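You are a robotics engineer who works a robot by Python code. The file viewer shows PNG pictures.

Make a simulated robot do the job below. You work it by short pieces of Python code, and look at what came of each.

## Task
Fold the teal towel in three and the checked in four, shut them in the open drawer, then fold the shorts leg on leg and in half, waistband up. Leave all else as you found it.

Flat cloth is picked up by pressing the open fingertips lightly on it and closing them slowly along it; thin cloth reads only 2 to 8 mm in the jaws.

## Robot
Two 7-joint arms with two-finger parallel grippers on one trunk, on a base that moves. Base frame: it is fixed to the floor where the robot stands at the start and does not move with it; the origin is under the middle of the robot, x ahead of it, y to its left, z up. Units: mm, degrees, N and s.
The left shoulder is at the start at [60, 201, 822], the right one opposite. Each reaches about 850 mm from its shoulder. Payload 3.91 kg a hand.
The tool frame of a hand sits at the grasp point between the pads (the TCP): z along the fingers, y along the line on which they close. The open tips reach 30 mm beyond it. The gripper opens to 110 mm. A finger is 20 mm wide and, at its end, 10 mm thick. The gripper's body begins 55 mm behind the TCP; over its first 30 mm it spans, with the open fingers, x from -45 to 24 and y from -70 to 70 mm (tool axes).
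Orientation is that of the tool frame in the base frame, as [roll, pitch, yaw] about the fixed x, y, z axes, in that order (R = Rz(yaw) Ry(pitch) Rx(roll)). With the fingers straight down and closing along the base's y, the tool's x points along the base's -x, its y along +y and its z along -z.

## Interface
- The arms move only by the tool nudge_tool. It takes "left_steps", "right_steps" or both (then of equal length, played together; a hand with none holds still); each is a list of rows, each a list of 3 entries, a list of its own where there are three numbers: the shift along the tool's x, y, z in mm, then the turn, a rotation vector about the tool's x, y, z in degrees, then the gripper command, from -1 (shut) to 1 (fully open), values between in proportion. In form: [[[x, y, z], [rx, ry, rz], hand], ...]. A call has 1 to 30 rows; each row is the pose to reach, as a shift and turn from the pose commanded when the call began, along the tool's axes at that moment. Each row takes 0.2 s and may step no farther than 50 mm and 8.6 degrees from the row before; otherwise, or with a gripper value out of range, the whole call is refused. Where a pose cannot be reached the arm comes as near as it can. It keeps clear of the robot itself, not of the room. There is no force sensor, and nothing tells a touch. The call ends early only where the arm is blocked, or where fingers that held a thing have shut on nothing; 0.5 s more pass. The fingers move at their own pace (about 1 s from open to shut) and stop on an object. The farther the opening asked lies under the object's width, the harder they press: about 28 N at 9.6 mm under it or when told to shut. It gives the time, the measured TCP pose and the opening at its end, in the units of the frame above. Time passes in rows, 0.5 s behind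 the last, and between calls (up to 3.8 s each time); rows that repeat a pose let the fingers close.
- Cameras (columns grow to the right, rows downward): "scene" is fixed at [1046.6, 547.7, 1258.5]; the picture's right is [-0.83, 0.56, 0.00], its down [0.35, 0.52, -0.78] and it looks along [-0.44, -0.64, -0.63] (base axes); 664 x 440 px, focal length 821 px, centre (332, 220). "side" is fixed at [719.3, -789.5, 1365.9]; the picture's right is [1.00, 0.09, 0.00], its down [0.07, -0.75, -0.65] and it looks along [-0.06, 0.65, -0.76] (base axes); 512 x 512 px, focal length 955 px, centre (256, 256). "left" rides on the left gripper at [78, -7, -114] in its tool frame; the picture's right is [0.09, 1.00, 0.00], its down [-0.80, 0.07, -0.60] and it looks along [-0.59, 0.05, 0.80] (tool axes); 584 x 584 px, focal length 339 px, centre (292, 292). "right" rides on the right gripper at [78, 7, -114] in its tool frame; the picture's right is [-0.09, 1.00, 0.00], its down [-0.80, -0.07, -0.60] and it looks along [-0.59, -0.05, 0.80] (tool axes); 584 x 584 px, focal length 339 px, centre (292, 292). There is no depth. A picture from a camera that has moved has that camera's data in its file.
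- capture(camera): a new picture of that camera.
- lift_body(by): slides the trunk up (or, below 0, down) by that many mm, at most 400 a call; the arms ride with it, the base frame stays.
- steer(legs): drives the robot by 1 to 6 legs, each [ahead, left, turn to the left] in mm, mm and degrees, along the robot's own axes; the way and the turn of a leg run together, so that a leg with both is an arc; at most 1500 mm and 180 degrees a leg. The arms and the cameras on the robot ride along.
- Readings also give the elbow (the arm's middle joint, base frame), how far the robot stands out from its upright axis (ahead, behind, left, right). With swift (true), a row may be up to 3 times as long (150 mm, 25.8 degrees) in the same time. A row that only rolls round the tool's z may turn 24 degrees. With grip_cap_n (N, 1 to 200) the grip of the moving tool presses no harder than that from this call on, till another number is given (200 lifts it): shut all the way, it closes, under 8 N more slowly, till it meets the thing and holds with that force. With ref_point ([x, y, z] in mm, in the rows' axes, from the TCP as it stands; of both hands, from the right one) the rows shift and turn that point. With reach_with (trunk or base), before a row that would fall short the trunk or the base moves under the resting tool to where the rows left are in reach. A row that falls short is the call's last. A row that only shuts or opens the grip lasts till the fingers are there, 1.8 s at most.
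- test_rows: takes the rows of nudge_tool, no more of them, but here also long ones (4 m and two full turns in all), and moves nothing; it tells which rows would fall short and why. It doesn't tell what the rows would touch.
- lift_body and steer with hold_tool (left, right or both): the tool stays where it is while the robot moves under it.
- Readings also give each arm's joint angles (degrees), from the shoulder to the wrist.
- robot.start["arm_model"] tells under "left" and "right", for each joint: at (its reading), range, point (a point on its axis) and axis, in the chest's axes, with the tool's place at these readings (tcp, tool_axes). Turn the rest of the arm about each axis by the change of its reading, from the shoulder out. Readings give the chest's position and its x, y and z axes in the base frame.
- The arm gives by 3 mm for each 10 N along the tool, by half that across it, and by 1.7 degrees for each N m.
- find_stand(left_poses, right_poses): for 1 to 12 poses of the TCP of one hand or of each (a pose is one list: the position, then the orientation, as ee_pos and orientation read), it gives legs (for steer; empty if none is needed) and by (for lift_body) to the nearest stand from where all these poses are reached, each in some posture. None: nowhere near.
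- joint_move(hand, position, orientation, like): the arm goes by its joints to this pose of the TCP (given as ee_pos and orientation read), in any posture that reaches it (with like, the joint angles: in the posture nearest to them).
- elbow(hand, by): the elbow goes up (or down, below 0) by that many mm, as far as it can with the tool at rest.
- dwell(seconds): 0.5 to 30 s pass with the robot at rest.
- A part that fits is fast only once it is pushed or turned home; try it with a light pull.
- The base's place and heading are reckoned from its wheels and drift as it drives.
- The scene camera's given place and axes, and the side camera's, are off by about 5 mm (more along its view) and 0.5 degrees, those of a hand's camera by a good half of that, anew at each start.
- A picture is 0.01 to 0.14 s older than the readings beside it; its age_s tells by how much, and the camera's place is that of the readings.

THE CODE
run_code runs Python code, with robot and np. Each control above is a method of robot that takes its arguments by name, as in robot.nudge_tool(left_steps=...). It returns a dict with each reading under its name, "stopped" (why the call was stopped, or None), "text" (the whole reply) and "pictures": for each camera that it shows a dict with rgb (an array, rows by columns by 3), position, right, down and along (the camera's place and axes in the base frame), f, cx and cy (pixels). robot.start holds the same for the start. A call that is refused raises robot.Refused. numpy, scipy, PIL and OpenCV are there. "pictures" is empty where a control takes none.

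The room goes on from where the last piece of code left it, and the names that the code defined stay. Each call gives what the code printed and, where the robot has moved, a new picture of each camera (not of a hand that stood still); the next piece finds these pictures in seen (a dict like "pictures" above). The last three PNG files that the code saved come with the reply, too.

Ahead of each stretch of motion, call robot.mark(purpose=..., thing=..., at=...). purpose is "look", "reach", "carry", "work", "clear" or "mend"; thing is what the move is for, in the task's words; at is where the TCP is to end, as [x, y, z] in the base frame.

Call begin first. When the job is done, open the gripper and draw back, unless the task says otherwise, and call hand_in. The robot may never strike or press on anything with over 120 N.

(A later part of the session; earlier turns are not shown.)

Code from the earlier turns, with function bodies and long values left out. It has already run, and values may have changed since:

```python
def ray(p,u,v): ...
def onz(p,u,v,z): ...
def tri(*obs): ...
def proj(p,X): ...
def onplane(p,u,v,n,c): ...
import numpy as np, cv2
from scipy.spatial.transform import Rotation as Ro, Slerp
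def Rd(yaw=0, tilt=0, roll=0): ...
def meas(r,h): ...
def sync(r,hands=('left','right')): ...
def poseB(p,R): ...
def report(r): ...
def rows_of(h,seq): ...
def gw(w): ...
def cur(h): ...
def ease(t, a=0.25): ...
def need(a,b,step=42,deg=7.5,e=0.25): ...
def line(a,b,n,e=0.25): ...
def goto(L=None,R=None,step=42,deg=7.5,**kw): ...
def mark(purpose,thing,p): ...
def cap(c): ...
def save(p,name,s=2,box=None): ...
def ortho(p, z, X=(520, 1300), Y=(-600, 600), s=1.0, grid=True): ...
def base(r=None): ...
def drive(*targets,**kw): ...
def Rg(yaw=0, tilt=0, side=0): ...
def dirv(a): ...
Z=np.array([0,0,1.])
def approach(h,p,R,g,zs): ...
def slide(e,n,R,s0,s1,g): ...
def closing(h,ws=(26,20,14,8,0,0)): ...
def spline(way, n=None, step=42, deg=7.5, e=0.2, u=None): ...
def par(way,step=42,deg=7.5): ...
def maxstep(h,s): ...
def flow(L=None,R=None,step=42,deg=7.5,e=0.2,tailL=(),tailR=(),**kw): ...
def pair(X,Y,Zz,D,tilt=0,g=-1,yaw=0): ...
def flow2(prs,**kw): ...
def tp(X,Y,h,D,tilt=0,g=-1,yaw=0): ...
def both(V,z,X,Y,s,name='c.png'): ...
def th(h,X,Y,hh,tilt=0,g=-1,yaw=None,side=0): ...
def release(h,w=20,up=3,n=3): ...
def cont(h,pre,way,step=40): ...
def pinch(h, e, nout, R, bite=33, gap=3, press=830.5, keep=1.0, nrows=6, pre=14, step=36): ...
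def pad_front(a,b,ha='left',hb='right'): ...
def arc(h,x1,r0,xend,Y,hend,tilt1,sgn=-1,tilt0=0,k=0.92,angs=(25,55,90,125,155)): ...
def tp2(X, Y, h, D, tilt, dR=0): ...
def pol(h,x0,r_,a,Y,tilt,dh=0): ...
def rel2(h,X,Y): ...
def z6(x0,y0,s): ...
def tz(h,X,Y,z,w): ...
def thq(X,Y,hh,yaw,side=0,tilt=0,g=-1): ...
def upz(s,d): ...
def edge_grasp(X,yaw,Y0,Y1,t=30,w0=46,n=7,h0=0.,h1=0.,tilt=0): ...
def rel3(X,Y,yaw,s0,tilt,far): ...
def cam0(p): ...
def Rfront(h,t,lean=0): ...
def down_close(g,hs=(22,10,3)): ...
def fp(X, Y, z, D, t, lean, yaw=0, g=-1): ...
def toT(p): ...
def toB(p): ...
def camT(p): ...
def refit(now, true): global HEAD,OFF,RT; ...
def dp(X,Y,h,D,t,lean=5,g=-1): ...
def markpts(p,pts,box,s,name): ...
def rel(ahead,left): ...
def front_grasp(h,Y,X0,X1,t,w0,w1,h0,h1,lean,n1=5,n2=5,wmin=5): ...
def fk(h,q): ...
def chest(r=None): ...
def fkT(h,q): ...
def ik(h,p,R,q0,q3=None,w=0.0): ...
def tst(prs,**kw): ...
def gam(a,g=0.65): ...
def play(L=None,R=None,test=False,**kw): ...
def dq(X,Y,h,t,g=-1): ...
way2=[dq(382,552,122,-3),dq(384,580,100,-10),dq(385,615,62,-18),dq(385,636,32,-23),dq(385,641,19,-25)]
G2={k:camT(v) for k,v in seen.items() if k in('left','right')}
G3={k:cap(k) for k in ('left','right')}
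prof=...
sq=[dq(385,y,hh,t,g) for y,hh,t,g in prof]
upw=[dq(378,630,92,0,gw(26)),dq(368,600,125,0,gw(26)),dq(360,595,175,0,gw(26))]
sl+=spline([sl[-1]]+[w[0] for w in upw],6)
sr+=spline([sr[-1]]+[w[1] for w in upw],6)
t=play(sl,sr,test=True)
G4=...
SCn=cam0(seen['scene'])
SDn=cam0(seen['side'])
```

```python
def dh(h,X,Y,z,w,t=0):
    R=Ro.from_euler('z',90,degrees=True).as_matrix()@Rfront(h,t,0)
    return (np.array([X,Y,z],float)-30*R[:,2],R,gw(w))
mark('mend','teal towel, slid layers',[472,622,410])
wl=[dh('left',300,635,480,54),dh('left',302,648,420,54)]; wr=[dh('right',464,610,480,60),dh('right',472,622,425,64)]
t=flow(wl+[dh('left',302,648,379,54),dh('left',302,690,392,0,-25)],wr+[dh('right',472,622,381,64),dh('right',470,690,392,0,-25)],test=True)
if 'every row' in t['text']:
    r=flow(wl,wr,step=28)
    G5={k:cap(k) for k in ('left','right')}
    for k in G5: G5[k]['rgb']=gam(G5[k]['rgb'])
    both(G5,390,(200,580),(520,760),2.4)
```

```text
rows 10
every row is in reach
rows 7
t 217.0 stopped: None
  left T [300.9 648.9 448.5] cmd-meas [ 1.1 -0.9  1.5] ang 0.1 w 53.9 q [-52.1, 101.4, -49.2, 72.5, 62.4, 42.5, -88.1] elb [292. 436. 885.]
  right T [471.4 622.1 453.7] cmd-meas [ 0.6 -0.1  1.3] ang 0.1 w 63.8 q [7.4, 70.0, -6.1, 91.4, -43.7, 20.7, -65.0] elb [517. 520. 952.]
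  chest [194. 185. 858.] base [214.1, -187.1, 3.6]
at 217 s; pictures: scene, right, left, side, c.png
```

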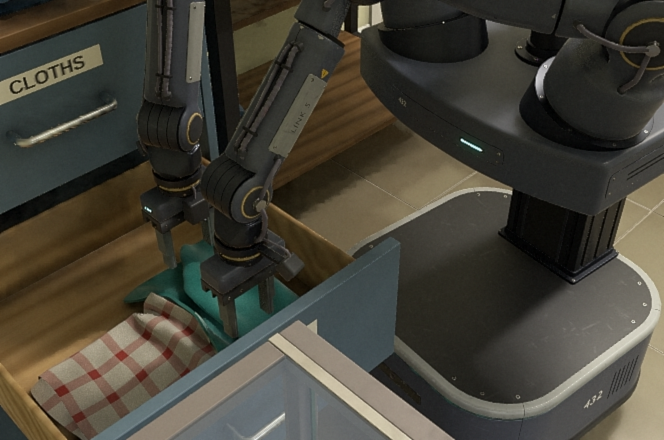

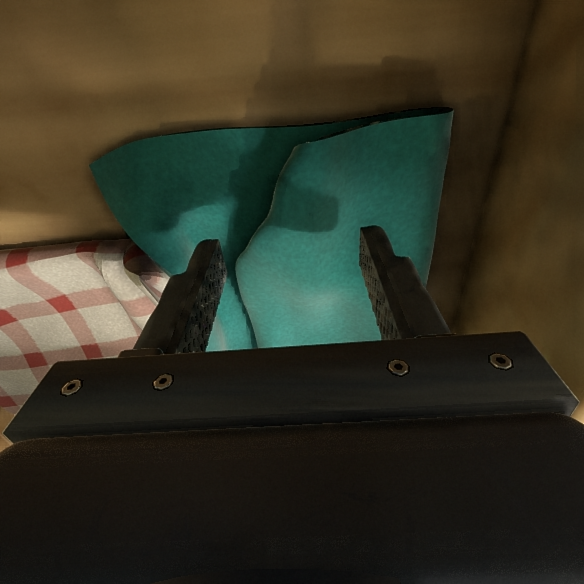

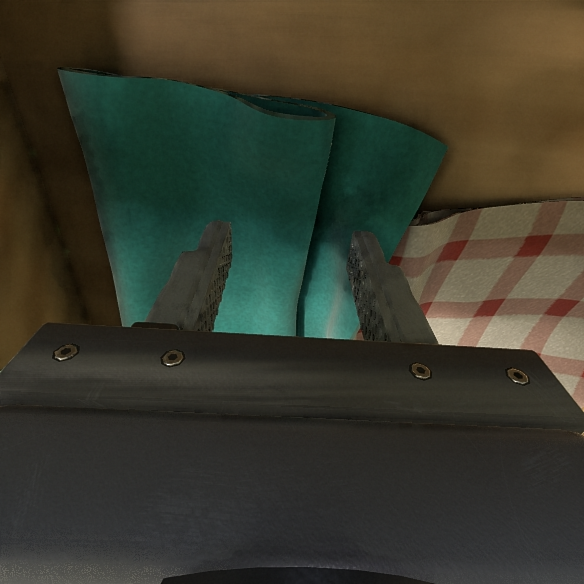

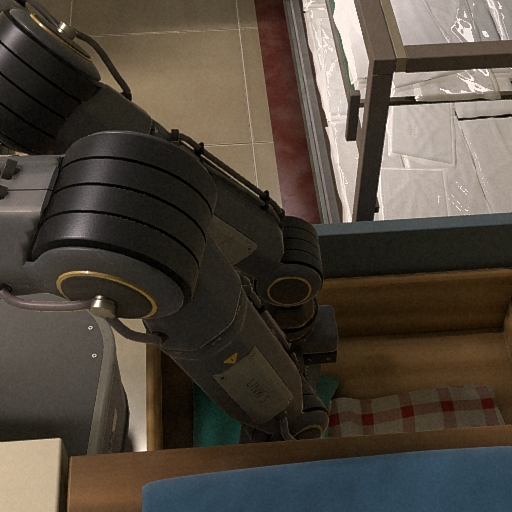

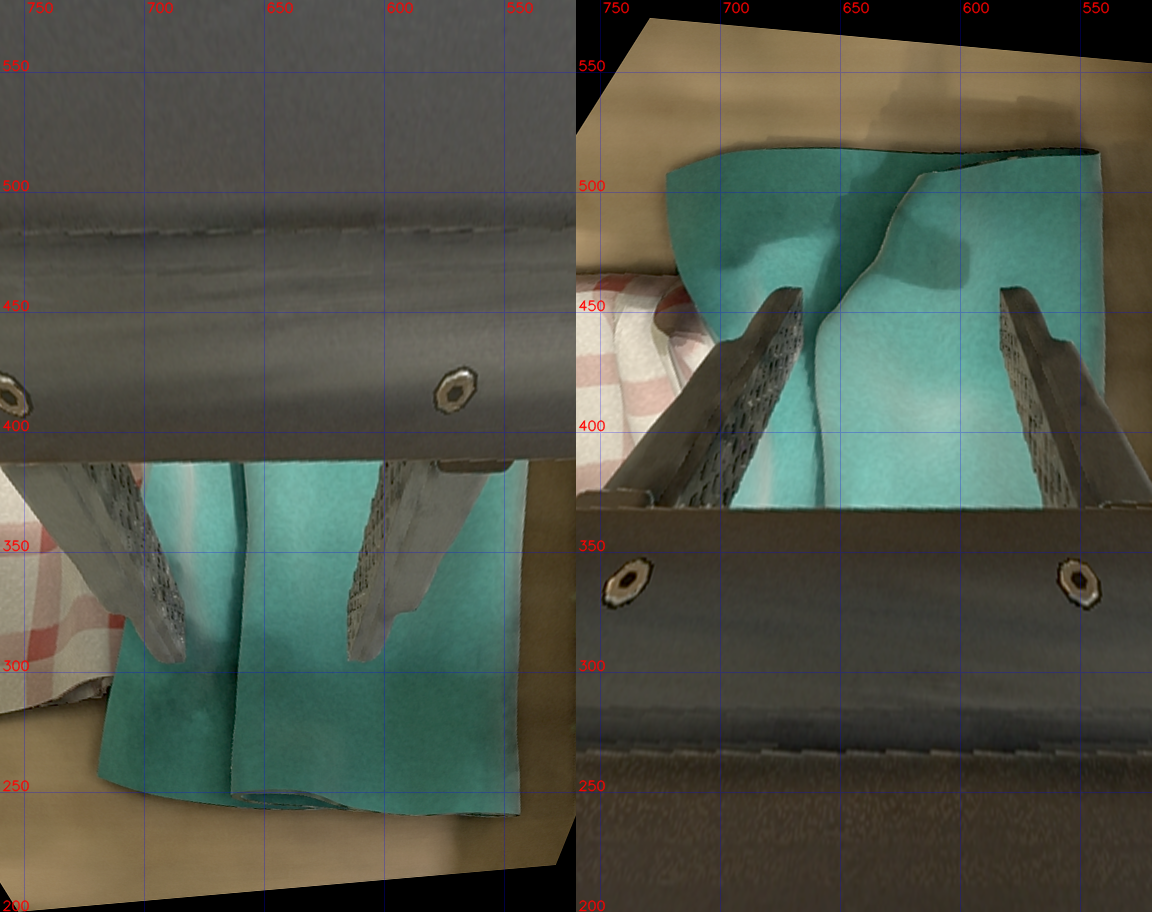

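```python
def nose_pinch(h,X,Yin,Yout,z,keep,n=7):
    w0=Yout-Yin; s=[dh(h,X,(Yin+Yout)/2,z+d,w0) for d in (28,16,7,2,0,-0.1)]
    for i in range(1,n+1):
        w=w0*(1-i/n); c=(Yin+Yout)/2-keep*(w0-max(w,9))/2
        s.append(dh(h,X,c,z+0.05*(i%2),w))
    s+=[(s[-1][0]+Z*0.2,s[-1][1],-1),(s[-1][0],s[-1][1],-1)]
    return s
r=play(nose_pinch('left',302,619,672,379,0.6),nose_pinch('right',472,597,654,384,0.2))
G6={k:cap(k) for k in ('left','right')}
save(gam(G6['right']['rgb']),'a.png',3,(70,90,480,345)); save(gam(G6['left']['rgb']),'b.png',3,(50,60,500,345))
```

```text
t 225.3 stopped: None
  left T [300.5 633.2 409.6] cmd-meas [ 1.5 -0.9 -0.6] ang 0.2 w 8.8 q [-51.3, 105.2, -46.6, 71.3, 64.1, 38.6, -88.5] elb [293. 437. 859.]
  right T [471.2 621.5 413.8] cmd-meas [ 0.8 -0.8  0.2] ang 0.2 w 9.7 q [8.5, 75.9, -7.0, 87.0, -44.3, 18.7, -64.5] elb [514. 530. 916.]
  chest [194. 185. 855.] base [214.1, -187.1, 3.6]
at 225 s; pictures: scene, right, left, side, a.png, b.png
```

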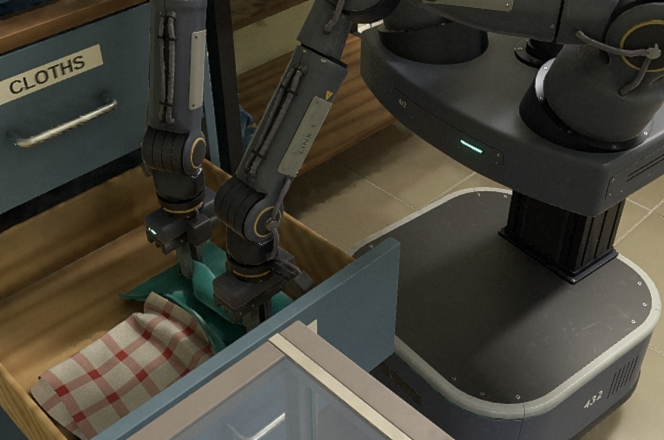

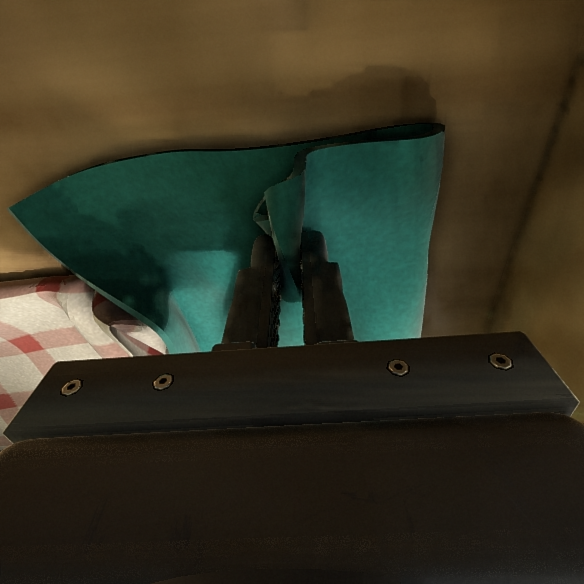

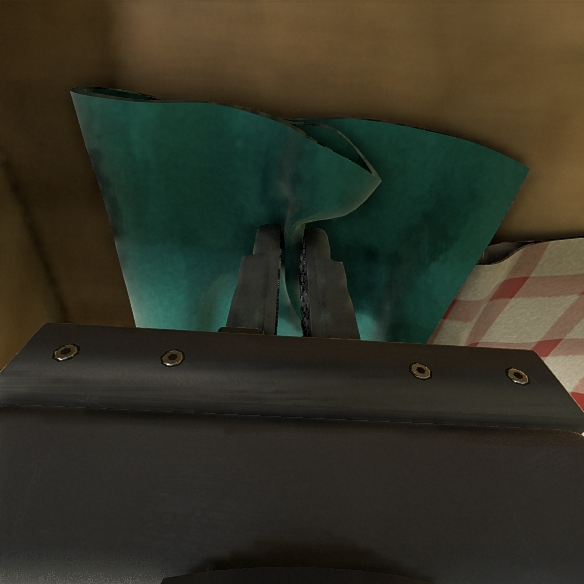

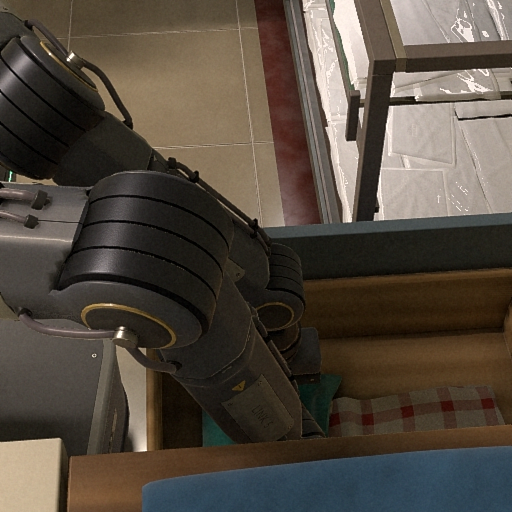

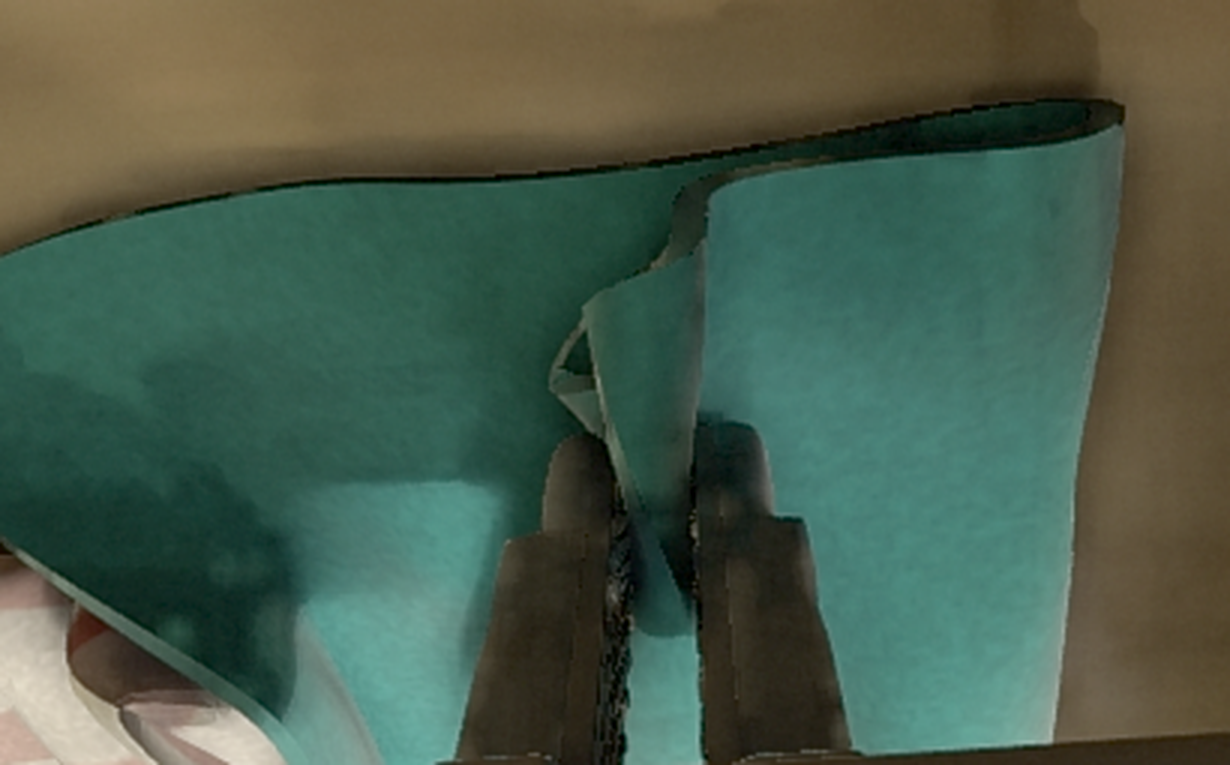

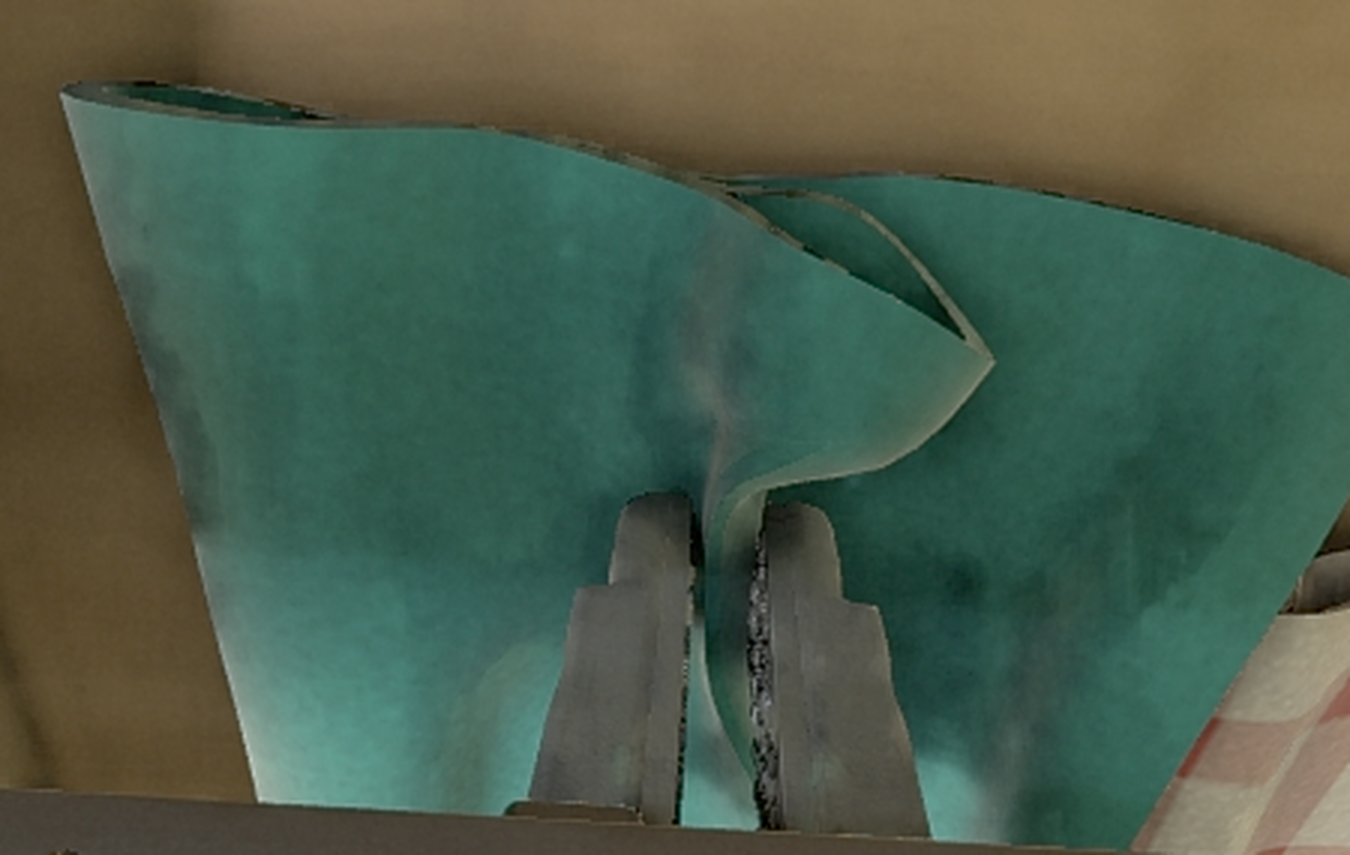

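```python
wl=[dh('left',302,640,392,0,-4),dh('left',302,668,402,0,-14),dh('left',302,690,400,0,-22)]
wr=[dh('right',472,632,397,0,-4),dh('right',472,664,405,0,-14),dh('right',472,688,402,0,-22)]
t=flow(wl,wr,step=14,test=True)
if 'every row' in t['text']:
    r=flow(wl,wr,step=14)
    G7={k:cap(k) for k in ('left','right')}
    for k in G7: G7[k]['rgb']=gam(G7[k]['rgb'])
    save(G7['right'],'a.png',3,(100,60,520,345)); save(G7['left'],'b.png',3,(50,40,480,345))
    both(G7,385,(200,580),(520,780),2.2)
```

```text
rows 8
every row is in reach
rows 8
t 227.4 stopped: None
  left T [300.8 702.6 427. ] cmd-meas [ 1.2 -1.3  0.8] ang 0.1 w 8.1 q [-24.5, 112.3, -54.4, 22.7, 49.6, 79.7, -70.9] elb [200. 529. 779.]
  right T [470.7 699.8 430. ] cmd-meas [ 1.3 -0.6 -0.2] ang 0.1 w 9.2 q [10.3, 91.3, 6.0, 41.6, -32.7, 70.6, -85.1] elb [495. 541. 828.]
  chest [194. 186. 855.] base [214.1, -187.1, 3.6]
at 227 s; pictures: scene, right, left, side, a.png, b.png, c.png
```

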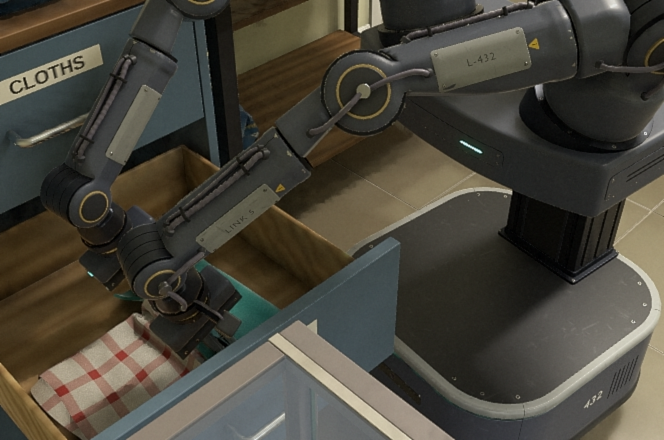

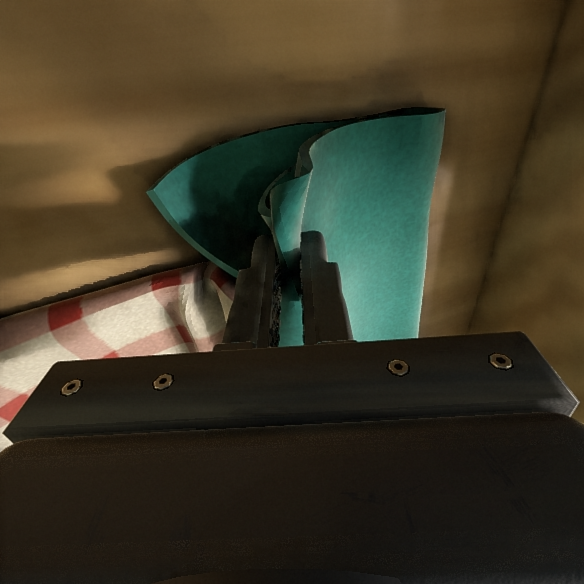

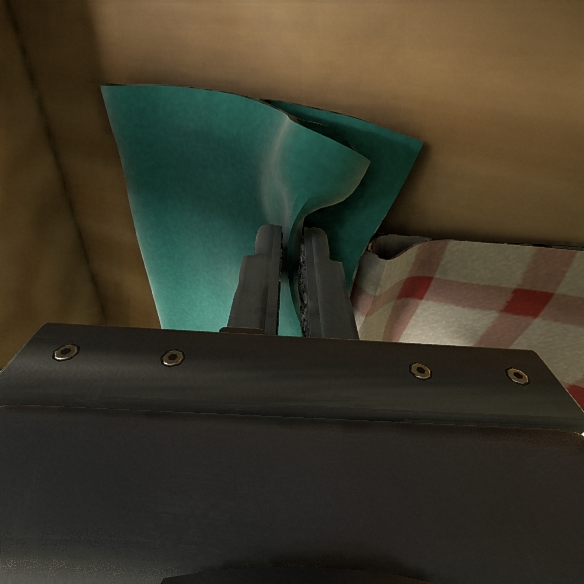

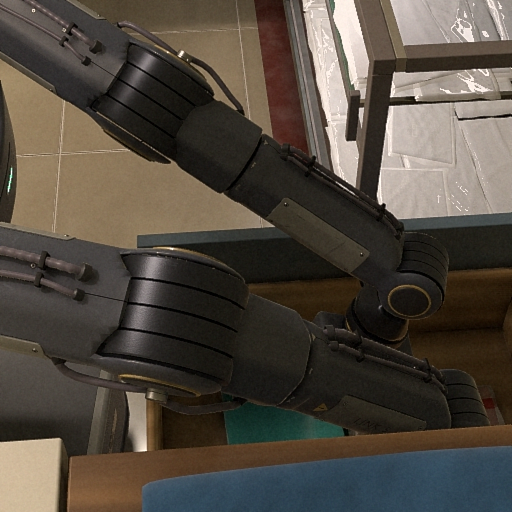

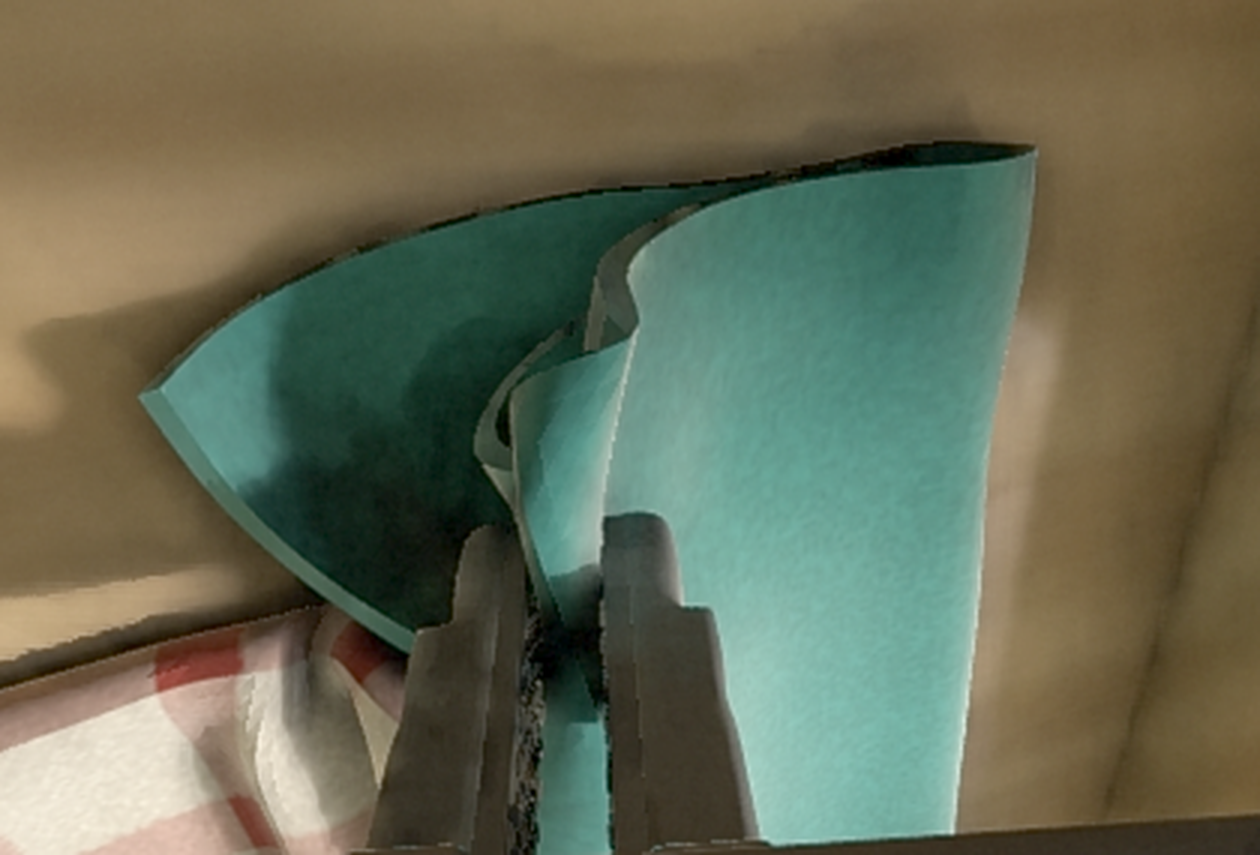

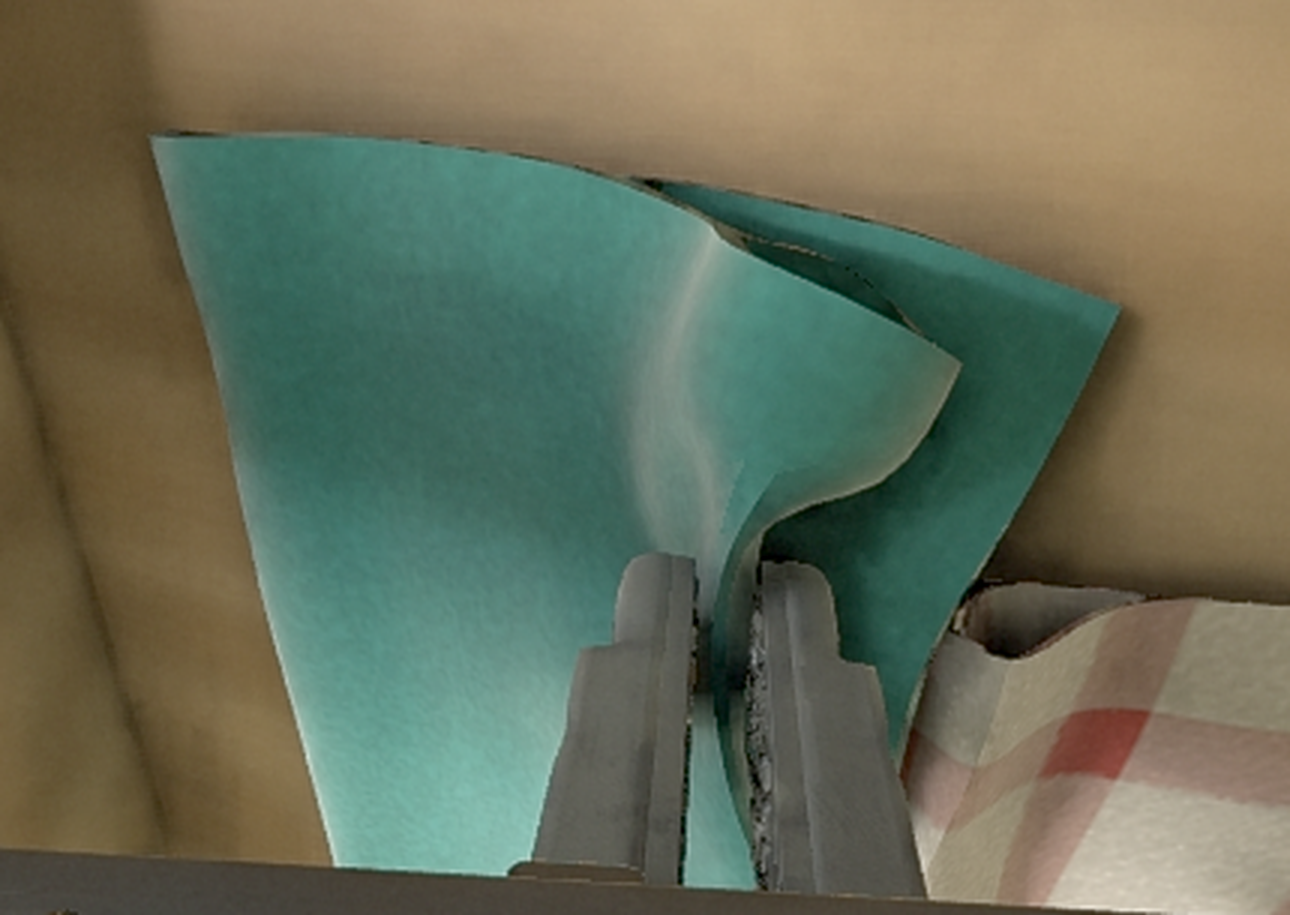

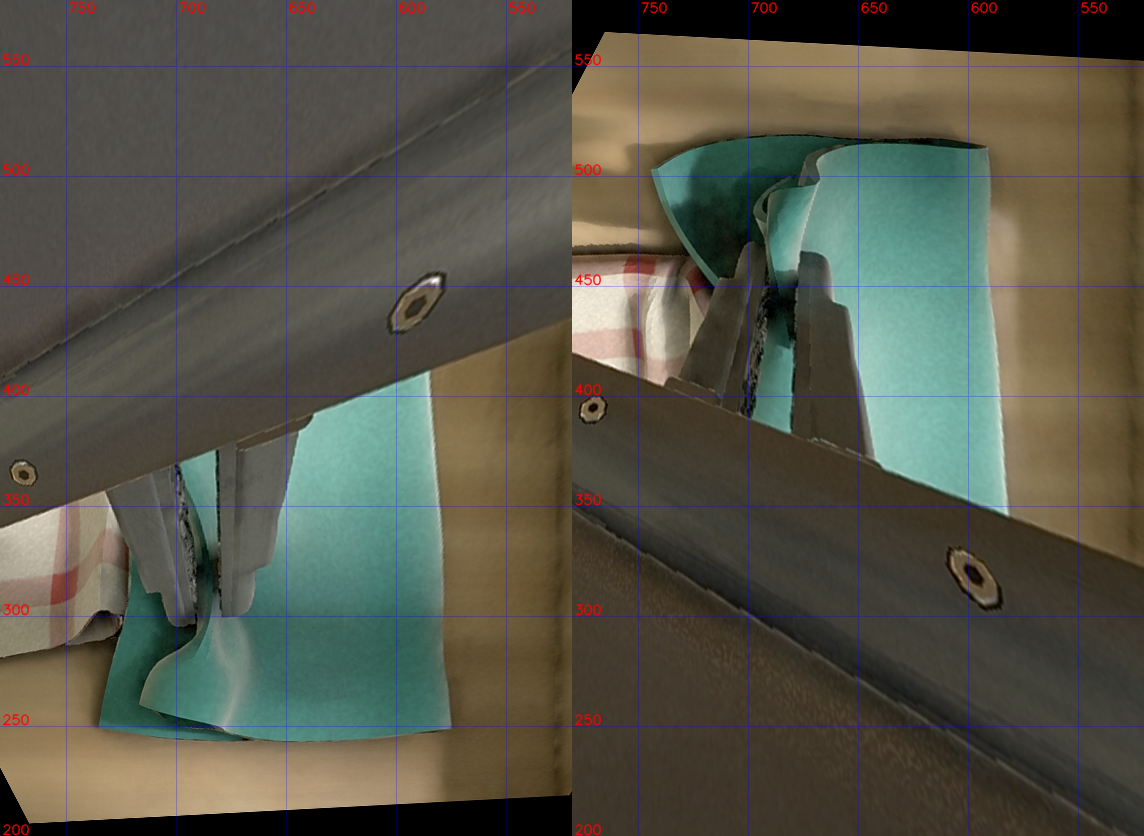

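```python
import inspect
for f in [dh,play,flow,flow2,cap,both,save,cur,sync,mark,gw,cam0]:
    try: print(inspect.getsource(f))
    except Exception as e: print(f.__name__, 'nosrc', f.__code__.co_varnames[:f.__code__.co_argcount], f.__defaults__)
for c in ['left','right']:
    p=cap(c); save(p,c+'.png',1.5)
p=robot.capture(camera='scene')
print(type(p), p.keys())
```

```text
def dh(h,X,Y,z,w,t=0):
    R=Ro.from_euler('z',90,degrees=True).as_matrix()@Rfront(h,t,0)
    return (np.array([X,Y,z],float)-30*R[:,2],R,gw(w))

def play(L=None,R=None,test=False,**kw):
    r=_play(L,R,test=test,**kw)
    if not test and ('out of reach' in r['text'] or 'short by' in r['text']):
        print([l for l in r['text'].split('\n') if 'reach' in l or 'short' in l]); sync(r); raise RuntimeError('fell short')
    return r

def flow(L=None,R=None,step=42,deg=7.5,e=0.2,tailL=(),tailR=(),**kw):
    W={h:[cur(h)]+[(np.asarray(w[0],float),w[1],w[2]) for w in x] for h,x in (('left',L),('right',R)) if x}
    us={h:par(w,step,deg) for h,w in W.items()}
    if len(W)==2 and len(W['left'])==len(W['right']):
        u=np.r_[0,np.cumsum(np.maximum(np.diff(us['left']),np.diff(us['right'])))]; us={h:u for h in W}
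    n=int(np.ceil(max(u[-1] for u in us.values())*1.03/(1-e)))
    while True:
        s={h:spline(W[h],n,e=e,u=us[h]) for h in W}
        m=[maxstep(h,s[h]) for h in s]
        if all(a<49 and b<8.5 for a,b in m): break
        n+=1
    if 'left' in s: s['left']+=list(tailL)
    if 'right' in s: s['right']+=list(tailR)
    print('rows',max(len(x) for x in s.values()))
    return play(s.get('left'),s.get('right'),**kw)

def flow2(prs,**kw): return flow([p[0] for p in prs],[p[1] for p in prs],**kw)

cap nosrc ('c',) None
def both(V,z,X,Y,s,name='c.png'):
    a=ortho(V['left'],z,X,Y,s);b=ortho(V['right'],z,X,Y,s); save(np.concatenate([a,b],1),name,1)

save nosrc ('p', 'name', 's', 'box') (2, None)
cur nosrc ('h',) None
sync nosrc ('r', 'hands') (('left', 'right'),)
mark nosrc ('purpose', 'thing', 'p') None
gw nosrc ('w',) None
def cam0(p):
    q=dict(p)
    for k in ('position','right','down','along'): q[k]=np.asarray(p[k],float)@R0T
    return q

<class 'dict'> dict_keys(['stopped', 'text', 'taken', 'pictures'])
at 227 s; pictures: left.png, right.png
```

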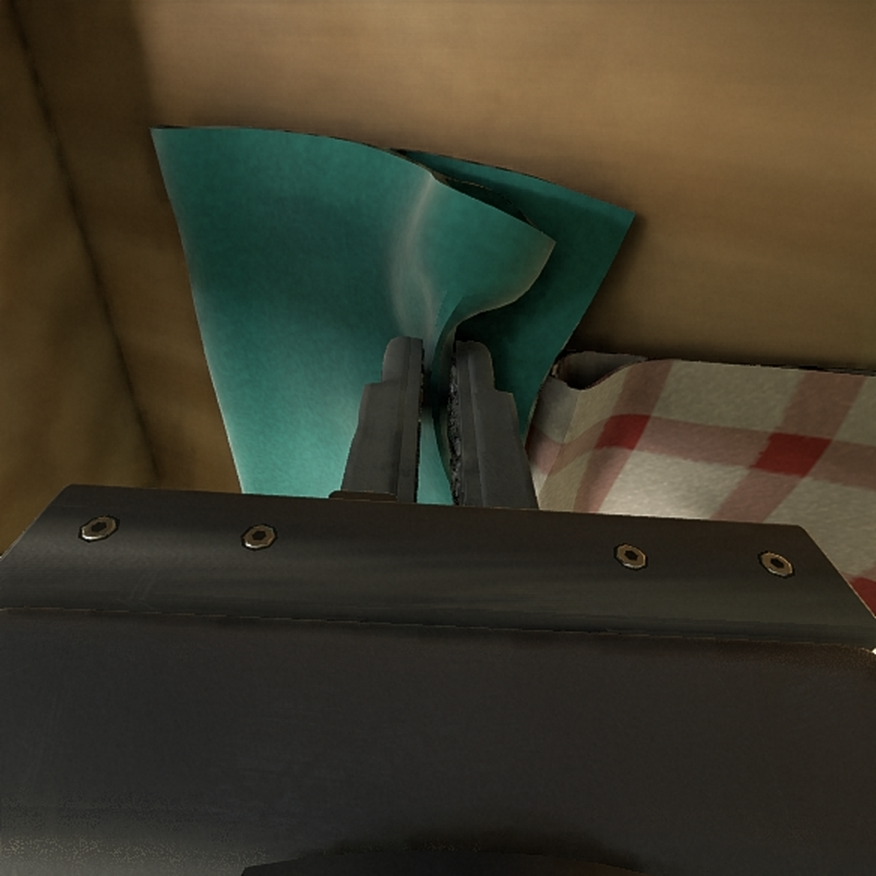

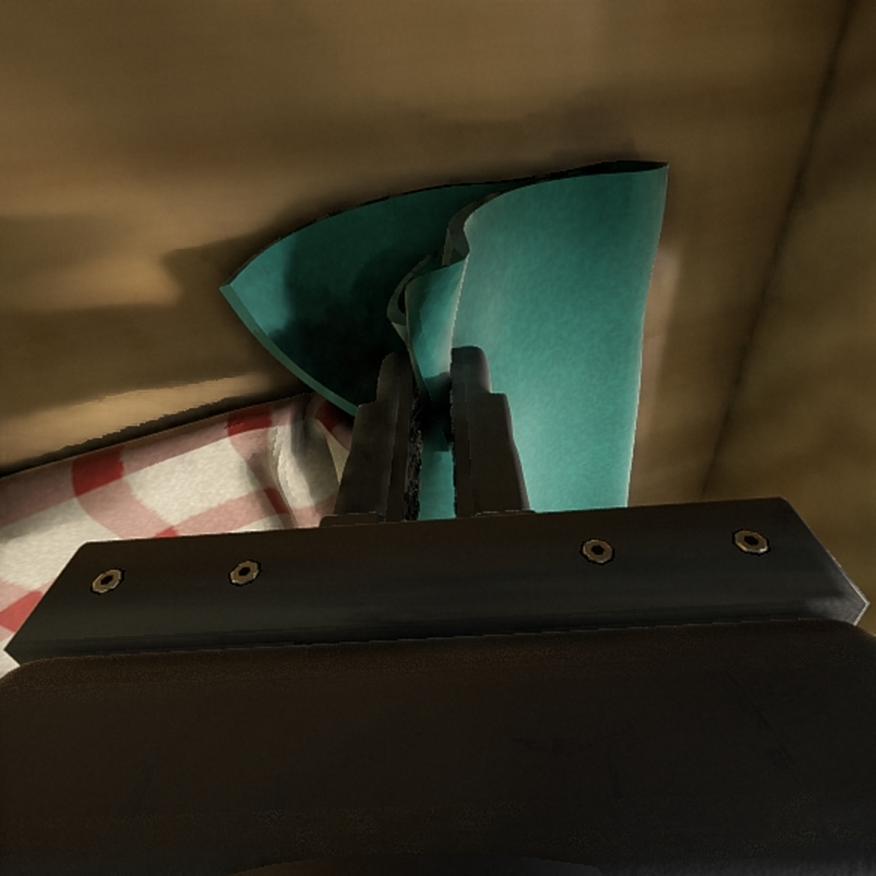

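```python
ps=robot.capture(camera='scene')['pictures']['scene']; pd=robot.capture(camera='side')['pictures']['side']
ps=cam0(ps); pd=cam0(pd)
print(proj(ps,[380,680,380]),proj(pd,[380,680,380]))
save(ps,'a.png',2); save(pd,'b.png',2)
for h in ['left','right']:
    c=cur(h); print(h,c[0]+30*c[1][:,2],c[1].round(2),c[2])
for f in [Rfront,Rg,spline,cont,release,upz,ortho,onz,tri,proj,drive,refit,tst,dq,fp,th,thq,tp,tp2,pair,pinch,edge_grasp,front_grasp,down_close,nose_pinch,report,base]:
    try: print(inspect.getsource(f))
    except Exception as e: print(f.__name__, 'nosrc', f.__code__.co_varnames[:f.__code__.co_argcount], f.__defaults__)
```

```text
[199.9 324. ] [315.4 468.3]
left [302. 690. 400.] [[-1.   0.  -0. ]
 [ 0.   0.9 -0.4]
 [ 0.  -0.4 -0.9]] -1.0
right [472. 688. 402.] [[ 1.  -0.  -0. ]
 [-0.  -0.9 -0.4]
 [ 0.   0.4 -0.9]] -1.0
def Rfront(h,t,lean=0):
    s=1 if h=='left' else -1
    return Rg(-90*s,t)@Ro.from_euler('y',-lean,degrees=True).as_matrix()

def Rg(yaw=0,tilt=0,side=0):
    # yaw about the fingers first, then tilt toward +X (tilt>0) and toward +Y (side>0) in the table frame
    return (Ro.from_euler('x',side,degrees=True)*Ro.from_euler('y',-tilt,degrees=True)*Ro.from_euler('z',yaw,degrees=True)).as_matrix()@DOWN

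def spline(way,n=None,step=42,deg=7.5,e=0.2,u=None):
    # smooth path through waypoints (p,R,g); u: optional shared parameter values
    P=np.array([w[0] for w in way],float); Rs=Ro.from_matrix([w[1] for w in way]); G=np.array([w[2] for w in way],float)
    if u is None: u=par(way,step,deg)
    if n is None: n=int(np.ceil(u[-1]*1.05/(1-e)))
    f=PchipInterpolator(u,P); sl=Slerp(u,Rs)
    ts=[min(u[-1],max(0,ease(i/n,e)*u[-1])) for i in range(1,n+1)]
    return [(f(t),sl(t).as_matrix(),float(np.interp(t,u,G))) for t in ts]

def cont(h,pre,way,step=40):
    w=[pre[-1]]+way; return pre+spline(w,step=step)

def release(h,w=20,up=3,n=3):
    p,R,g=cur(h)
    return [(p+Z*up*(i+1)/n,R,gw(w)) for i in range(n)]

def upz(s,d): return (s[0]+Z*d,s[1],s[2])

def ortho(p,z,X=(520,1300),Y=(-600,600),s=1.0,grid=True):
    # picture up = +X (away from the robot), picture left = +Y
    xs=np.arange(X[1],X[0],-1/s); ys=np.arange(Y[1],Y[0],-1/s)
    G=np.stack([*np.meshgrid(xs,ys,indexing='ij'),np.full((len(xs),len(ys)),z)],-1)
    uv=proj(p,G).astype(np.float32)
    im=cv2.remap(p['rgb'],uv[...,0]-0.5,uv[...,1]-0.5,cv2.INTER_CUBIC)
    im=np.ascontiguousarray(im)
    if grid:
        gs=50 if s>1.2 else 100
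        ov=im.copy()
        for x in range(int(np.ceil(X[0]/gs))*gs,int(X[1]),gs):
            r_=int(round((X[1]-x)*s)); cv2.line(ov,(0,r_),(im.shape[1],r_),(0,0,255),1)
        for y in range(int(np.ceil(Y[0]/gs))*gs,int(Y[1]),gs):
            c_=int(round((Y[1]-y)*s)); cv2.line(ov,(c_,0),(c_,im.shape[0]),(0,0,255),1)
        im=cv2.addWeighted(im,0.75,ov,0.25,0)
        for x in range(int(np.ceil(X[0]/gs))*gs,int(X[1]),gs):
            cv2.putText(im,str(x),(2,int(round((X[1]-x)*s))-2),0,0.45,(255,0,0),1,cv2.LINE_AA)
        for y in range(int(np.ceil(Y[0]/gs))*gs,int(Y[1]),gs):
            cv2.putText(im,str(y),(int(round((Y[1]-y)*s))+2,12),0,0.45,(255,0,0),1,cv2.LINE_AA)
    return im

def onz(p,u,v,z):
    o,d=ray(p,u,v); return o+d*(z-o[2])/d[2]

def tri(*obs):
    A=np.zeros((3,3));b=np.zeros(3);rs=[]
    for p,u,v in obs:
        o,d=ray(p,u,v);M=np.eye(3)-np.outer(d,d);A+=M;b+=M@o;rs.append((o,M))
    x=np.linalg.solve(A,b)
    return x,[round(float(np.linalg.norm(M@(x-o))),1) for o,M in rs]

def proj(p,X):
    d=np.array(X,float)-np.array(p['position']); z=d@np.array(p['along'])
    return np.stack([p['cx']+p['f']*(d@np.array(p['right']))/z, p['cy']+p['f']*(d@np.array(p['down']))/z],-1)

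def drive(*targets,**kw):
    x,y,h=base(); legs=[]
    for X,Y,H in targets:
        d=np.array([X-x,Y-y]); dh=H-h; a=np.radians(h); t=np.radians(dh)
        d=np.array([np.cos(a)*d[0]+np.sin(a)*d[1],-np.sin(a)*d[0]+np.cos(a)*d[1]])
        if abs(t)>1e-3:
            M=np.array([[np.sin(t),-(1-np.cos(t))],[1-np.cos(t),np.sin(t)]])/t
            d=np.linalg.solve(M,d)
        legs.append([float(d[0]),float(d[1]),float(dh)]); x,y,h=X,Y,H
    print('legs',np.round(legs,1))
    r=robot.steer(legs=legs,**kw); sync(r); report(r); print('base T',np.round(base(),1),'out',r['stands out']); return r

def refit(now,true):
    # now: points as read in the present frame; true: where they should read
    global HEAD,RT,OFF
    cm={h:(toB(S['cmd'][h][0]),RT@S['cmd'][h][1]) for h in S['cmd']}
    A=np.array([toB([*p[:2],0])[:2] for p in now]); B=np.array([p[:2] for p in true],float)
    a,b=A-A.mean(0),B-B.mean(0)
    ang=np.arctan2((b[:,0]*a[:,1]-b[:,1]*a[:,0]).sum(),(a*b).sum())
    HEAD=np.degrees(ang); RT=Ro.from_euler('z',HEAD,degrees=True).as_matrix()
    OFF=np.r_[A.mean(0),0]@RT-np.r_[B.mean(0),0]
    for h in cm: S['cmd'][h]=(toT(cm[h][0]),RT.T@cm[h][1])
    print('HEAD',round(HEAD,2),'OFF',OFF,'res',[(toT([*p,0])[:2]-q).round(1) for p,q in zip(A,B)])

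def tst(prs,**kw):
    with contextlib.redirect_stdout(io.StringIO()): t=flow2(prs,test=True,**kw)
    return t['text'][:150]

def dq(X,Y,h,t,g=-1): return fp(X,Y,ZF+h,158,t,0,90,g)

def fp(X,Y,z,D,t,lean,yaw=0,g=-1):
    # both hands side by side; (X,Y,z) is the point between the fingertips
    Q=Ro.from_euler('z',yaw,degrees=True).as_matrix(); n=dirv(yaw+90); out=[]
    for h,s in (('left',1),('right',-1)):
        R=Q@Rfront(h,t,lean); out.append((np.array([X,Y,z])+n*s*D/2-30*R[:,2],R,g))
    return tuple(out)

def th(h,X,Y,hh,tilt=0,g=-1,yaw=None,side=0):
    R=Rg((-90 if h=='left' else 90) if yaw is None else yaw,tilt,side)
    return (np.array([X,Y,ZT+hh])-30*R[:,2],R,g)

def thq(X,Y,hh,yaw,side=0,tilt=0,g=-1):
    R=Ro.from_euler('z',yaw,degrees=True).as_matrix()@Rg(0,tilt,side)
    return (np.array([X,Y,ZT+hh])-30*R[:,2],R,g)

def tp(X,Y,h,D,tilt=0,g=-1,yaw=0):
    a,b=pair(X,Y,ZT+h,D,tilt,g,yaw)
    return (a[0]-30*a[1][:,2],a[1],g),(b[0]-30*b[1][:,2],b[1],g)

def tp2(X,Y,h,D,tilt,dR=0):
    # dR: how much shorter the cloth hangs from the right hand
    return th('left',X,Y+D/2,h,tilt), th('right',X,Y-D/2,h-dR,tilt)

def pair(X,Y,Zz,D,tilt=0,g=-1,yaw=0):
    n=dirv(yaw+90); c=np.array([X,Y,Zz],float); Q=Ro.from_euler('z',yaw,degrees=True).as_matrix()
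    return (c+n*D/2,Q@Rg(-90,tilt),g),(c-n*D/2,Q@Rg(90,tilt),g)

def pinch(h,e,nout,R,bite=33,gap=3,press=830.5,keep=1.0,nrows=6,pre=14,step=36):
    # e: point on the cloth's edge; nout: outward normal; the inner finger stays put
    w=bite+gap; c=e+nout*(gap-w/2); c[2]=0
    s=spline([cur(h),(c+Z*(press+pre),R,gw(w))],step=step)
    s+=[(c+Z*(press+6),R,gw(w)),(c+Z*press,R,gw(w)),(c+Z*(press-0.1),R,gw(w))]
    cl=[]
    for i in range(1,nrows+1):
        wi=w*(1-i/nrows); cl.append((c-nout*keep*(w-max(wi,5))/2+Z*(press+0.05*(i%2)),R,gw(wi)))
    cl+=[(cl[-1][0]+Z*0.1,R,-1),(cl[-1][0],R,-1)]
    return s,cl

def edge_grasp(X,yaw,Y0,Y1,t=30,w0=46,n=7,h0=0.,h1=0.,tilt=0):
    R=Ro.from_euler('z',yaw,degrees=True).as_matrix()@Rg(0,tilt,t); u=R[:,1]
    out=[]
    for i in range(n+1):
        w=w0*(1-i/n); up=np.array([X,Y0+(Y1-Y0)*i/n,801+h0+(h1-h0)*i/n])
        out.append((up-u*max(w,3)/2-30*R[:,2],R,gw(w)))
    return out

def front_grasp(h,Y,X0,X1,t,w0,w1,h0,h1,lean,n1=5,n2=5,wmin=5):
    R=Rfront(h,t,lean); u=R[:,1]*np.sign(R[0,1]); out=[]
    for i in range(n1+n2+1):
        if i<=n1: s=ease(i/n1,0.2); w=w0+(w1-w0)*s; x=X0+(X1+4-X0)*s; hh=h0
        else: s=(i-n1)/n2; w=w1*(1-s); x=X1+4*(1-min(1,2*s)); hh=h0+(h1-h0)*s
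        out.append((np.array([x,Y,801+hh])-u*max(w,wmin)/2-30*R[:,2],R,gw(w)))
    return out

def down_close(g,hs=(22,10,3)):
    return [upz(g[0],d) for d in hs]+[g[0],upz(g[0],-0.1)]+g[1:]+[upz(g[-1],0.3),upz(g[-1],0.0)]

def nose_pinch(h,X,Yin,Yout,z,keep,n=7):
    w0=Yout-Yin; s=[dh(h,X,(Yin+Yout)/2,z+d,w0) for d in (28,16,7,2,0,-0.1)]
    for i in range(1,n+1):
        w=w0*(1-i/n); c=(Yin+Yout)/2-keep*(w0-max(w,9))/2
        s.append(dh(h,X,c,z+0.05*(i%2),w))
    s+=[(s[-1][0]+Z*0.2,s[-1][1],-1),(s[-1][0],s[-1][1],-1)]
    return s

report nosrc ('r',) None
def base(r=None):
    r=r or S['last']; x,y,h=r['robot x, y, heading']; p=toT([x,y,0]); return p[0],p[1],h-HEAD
at 227 s; pictures: a.png, b.png
```

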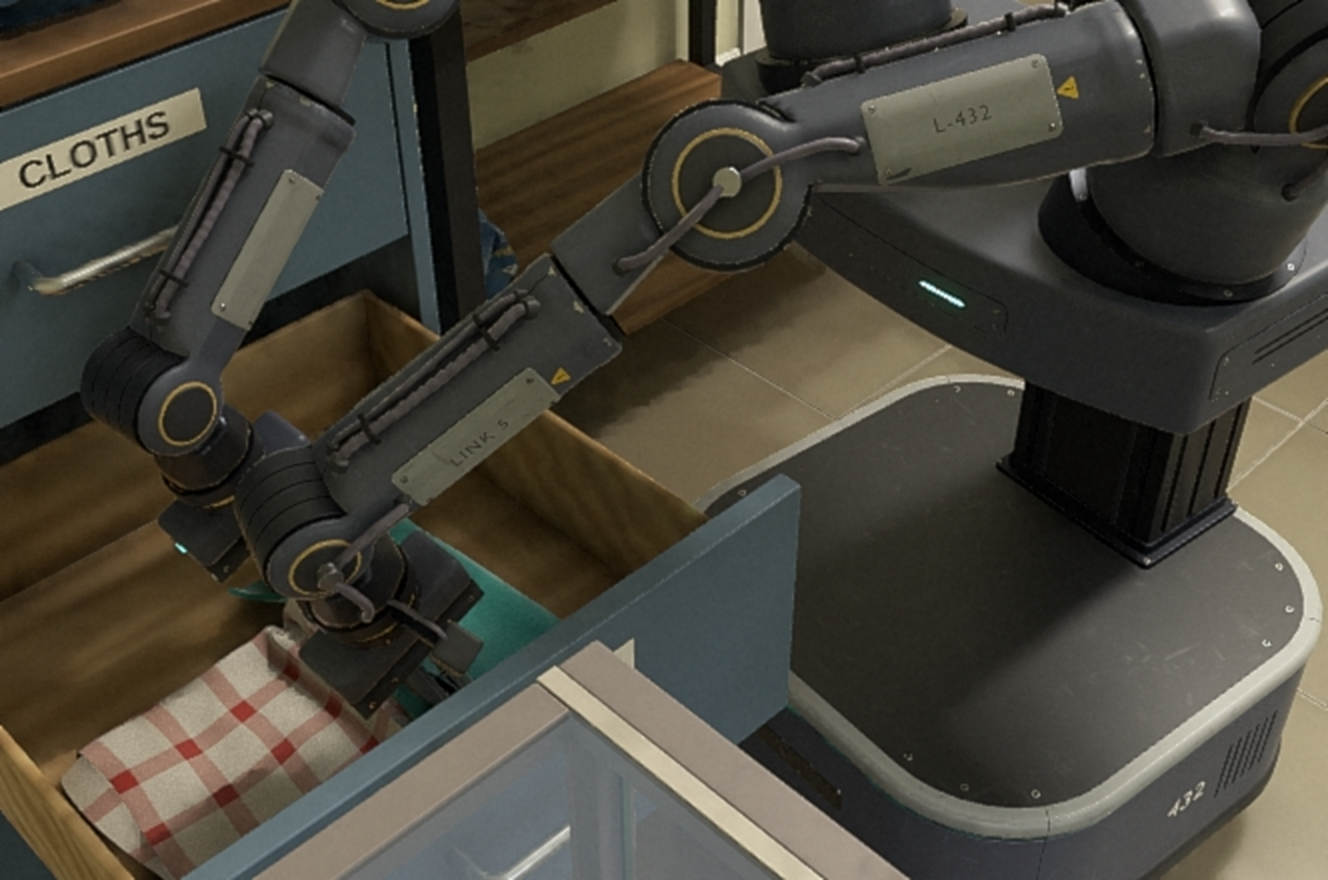

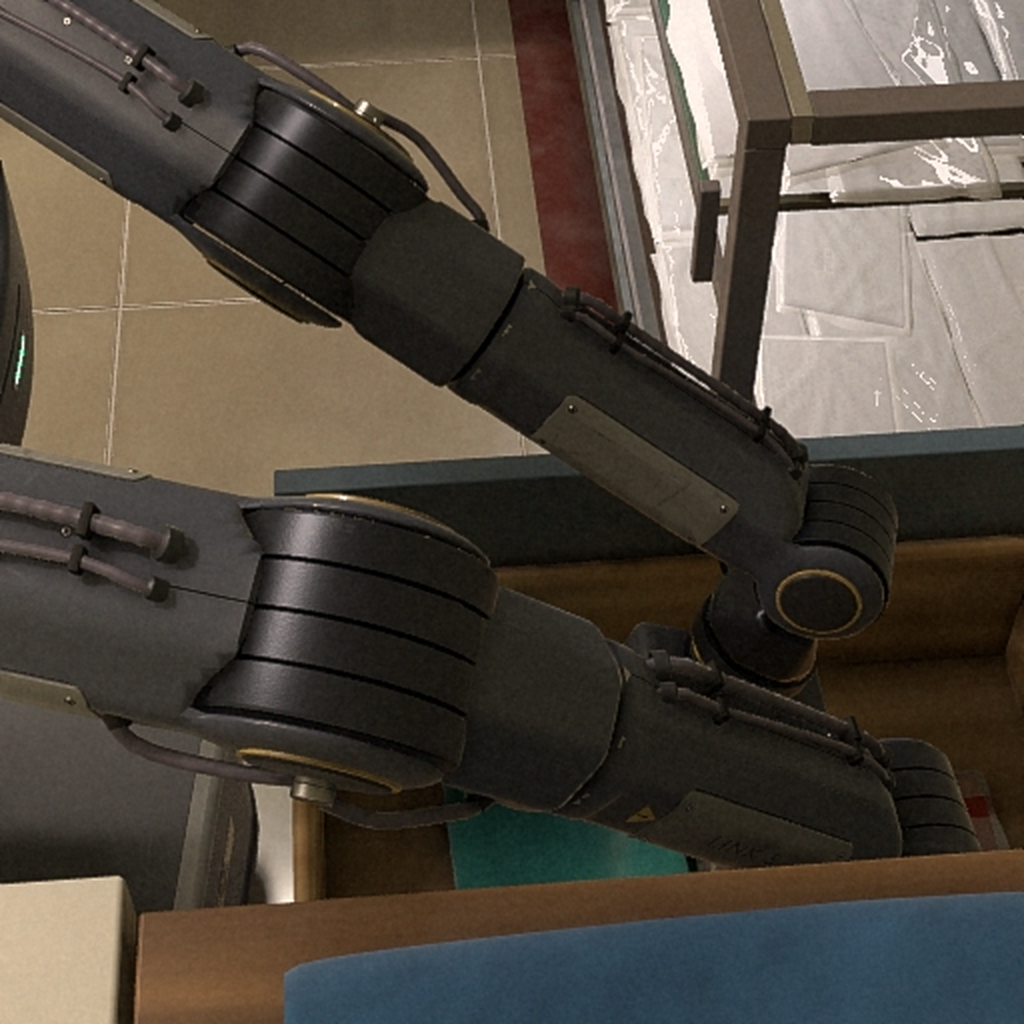

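```python
def dg(h,X,Y,z,t=-22,g=-1):
    p=dh(h,X,Y,z,0,t); return (p[0],p[1],g)
L=[dg('left',302,692,391),dg('left',302,694,383),dg('left',302,694,378.5),dg('left',302,693.5,377)]
R=[dg('right',472,691,392),dg('right',472,694,383.5),dg('right',472,695,379),dg('right',472,694.5,377.3)]
n=8
for i in range(1,n+1):
    s=ease(i/n,0.25)
    L.append(dg('left',302,693.5-54*s,377)); R.append(dg('right',472,694.5-60*s,377.3))
print(play(L,R,test=True)['text'][:200])
mark('mend','teal towel',L[-1][0])
r=play(L,R)
for c in ['left','right']:
    p=cap(c); save(p,c+'.png',1.5)
```

```text
every row is in reach
every row is in reach
t 230.0 stopped: None
  left T [301.  655.5 407.5] cmd-meas [ 1.  -4.7 -2.7] ang 0.5 w 8.1 q [-26.3, 105.0, -28.0, 41.5, 25.5, 63.5, -69.5] elb [201. 537. 824.]
  right T [471.  649.6 408.5] cmd-meas [ 1.  -3.8 -3.4] ang 0.2 w 9.2 q [12.4, 87.6, 3.8, 56.7, -34.3, 59.5, -80.9] elb [514. 536. 845.]
  chest [194. 185. 857.] base [214.1, -187.1, 3.6]
at 230 s; pictures: scene, right, left, side, left.png, right.png
```

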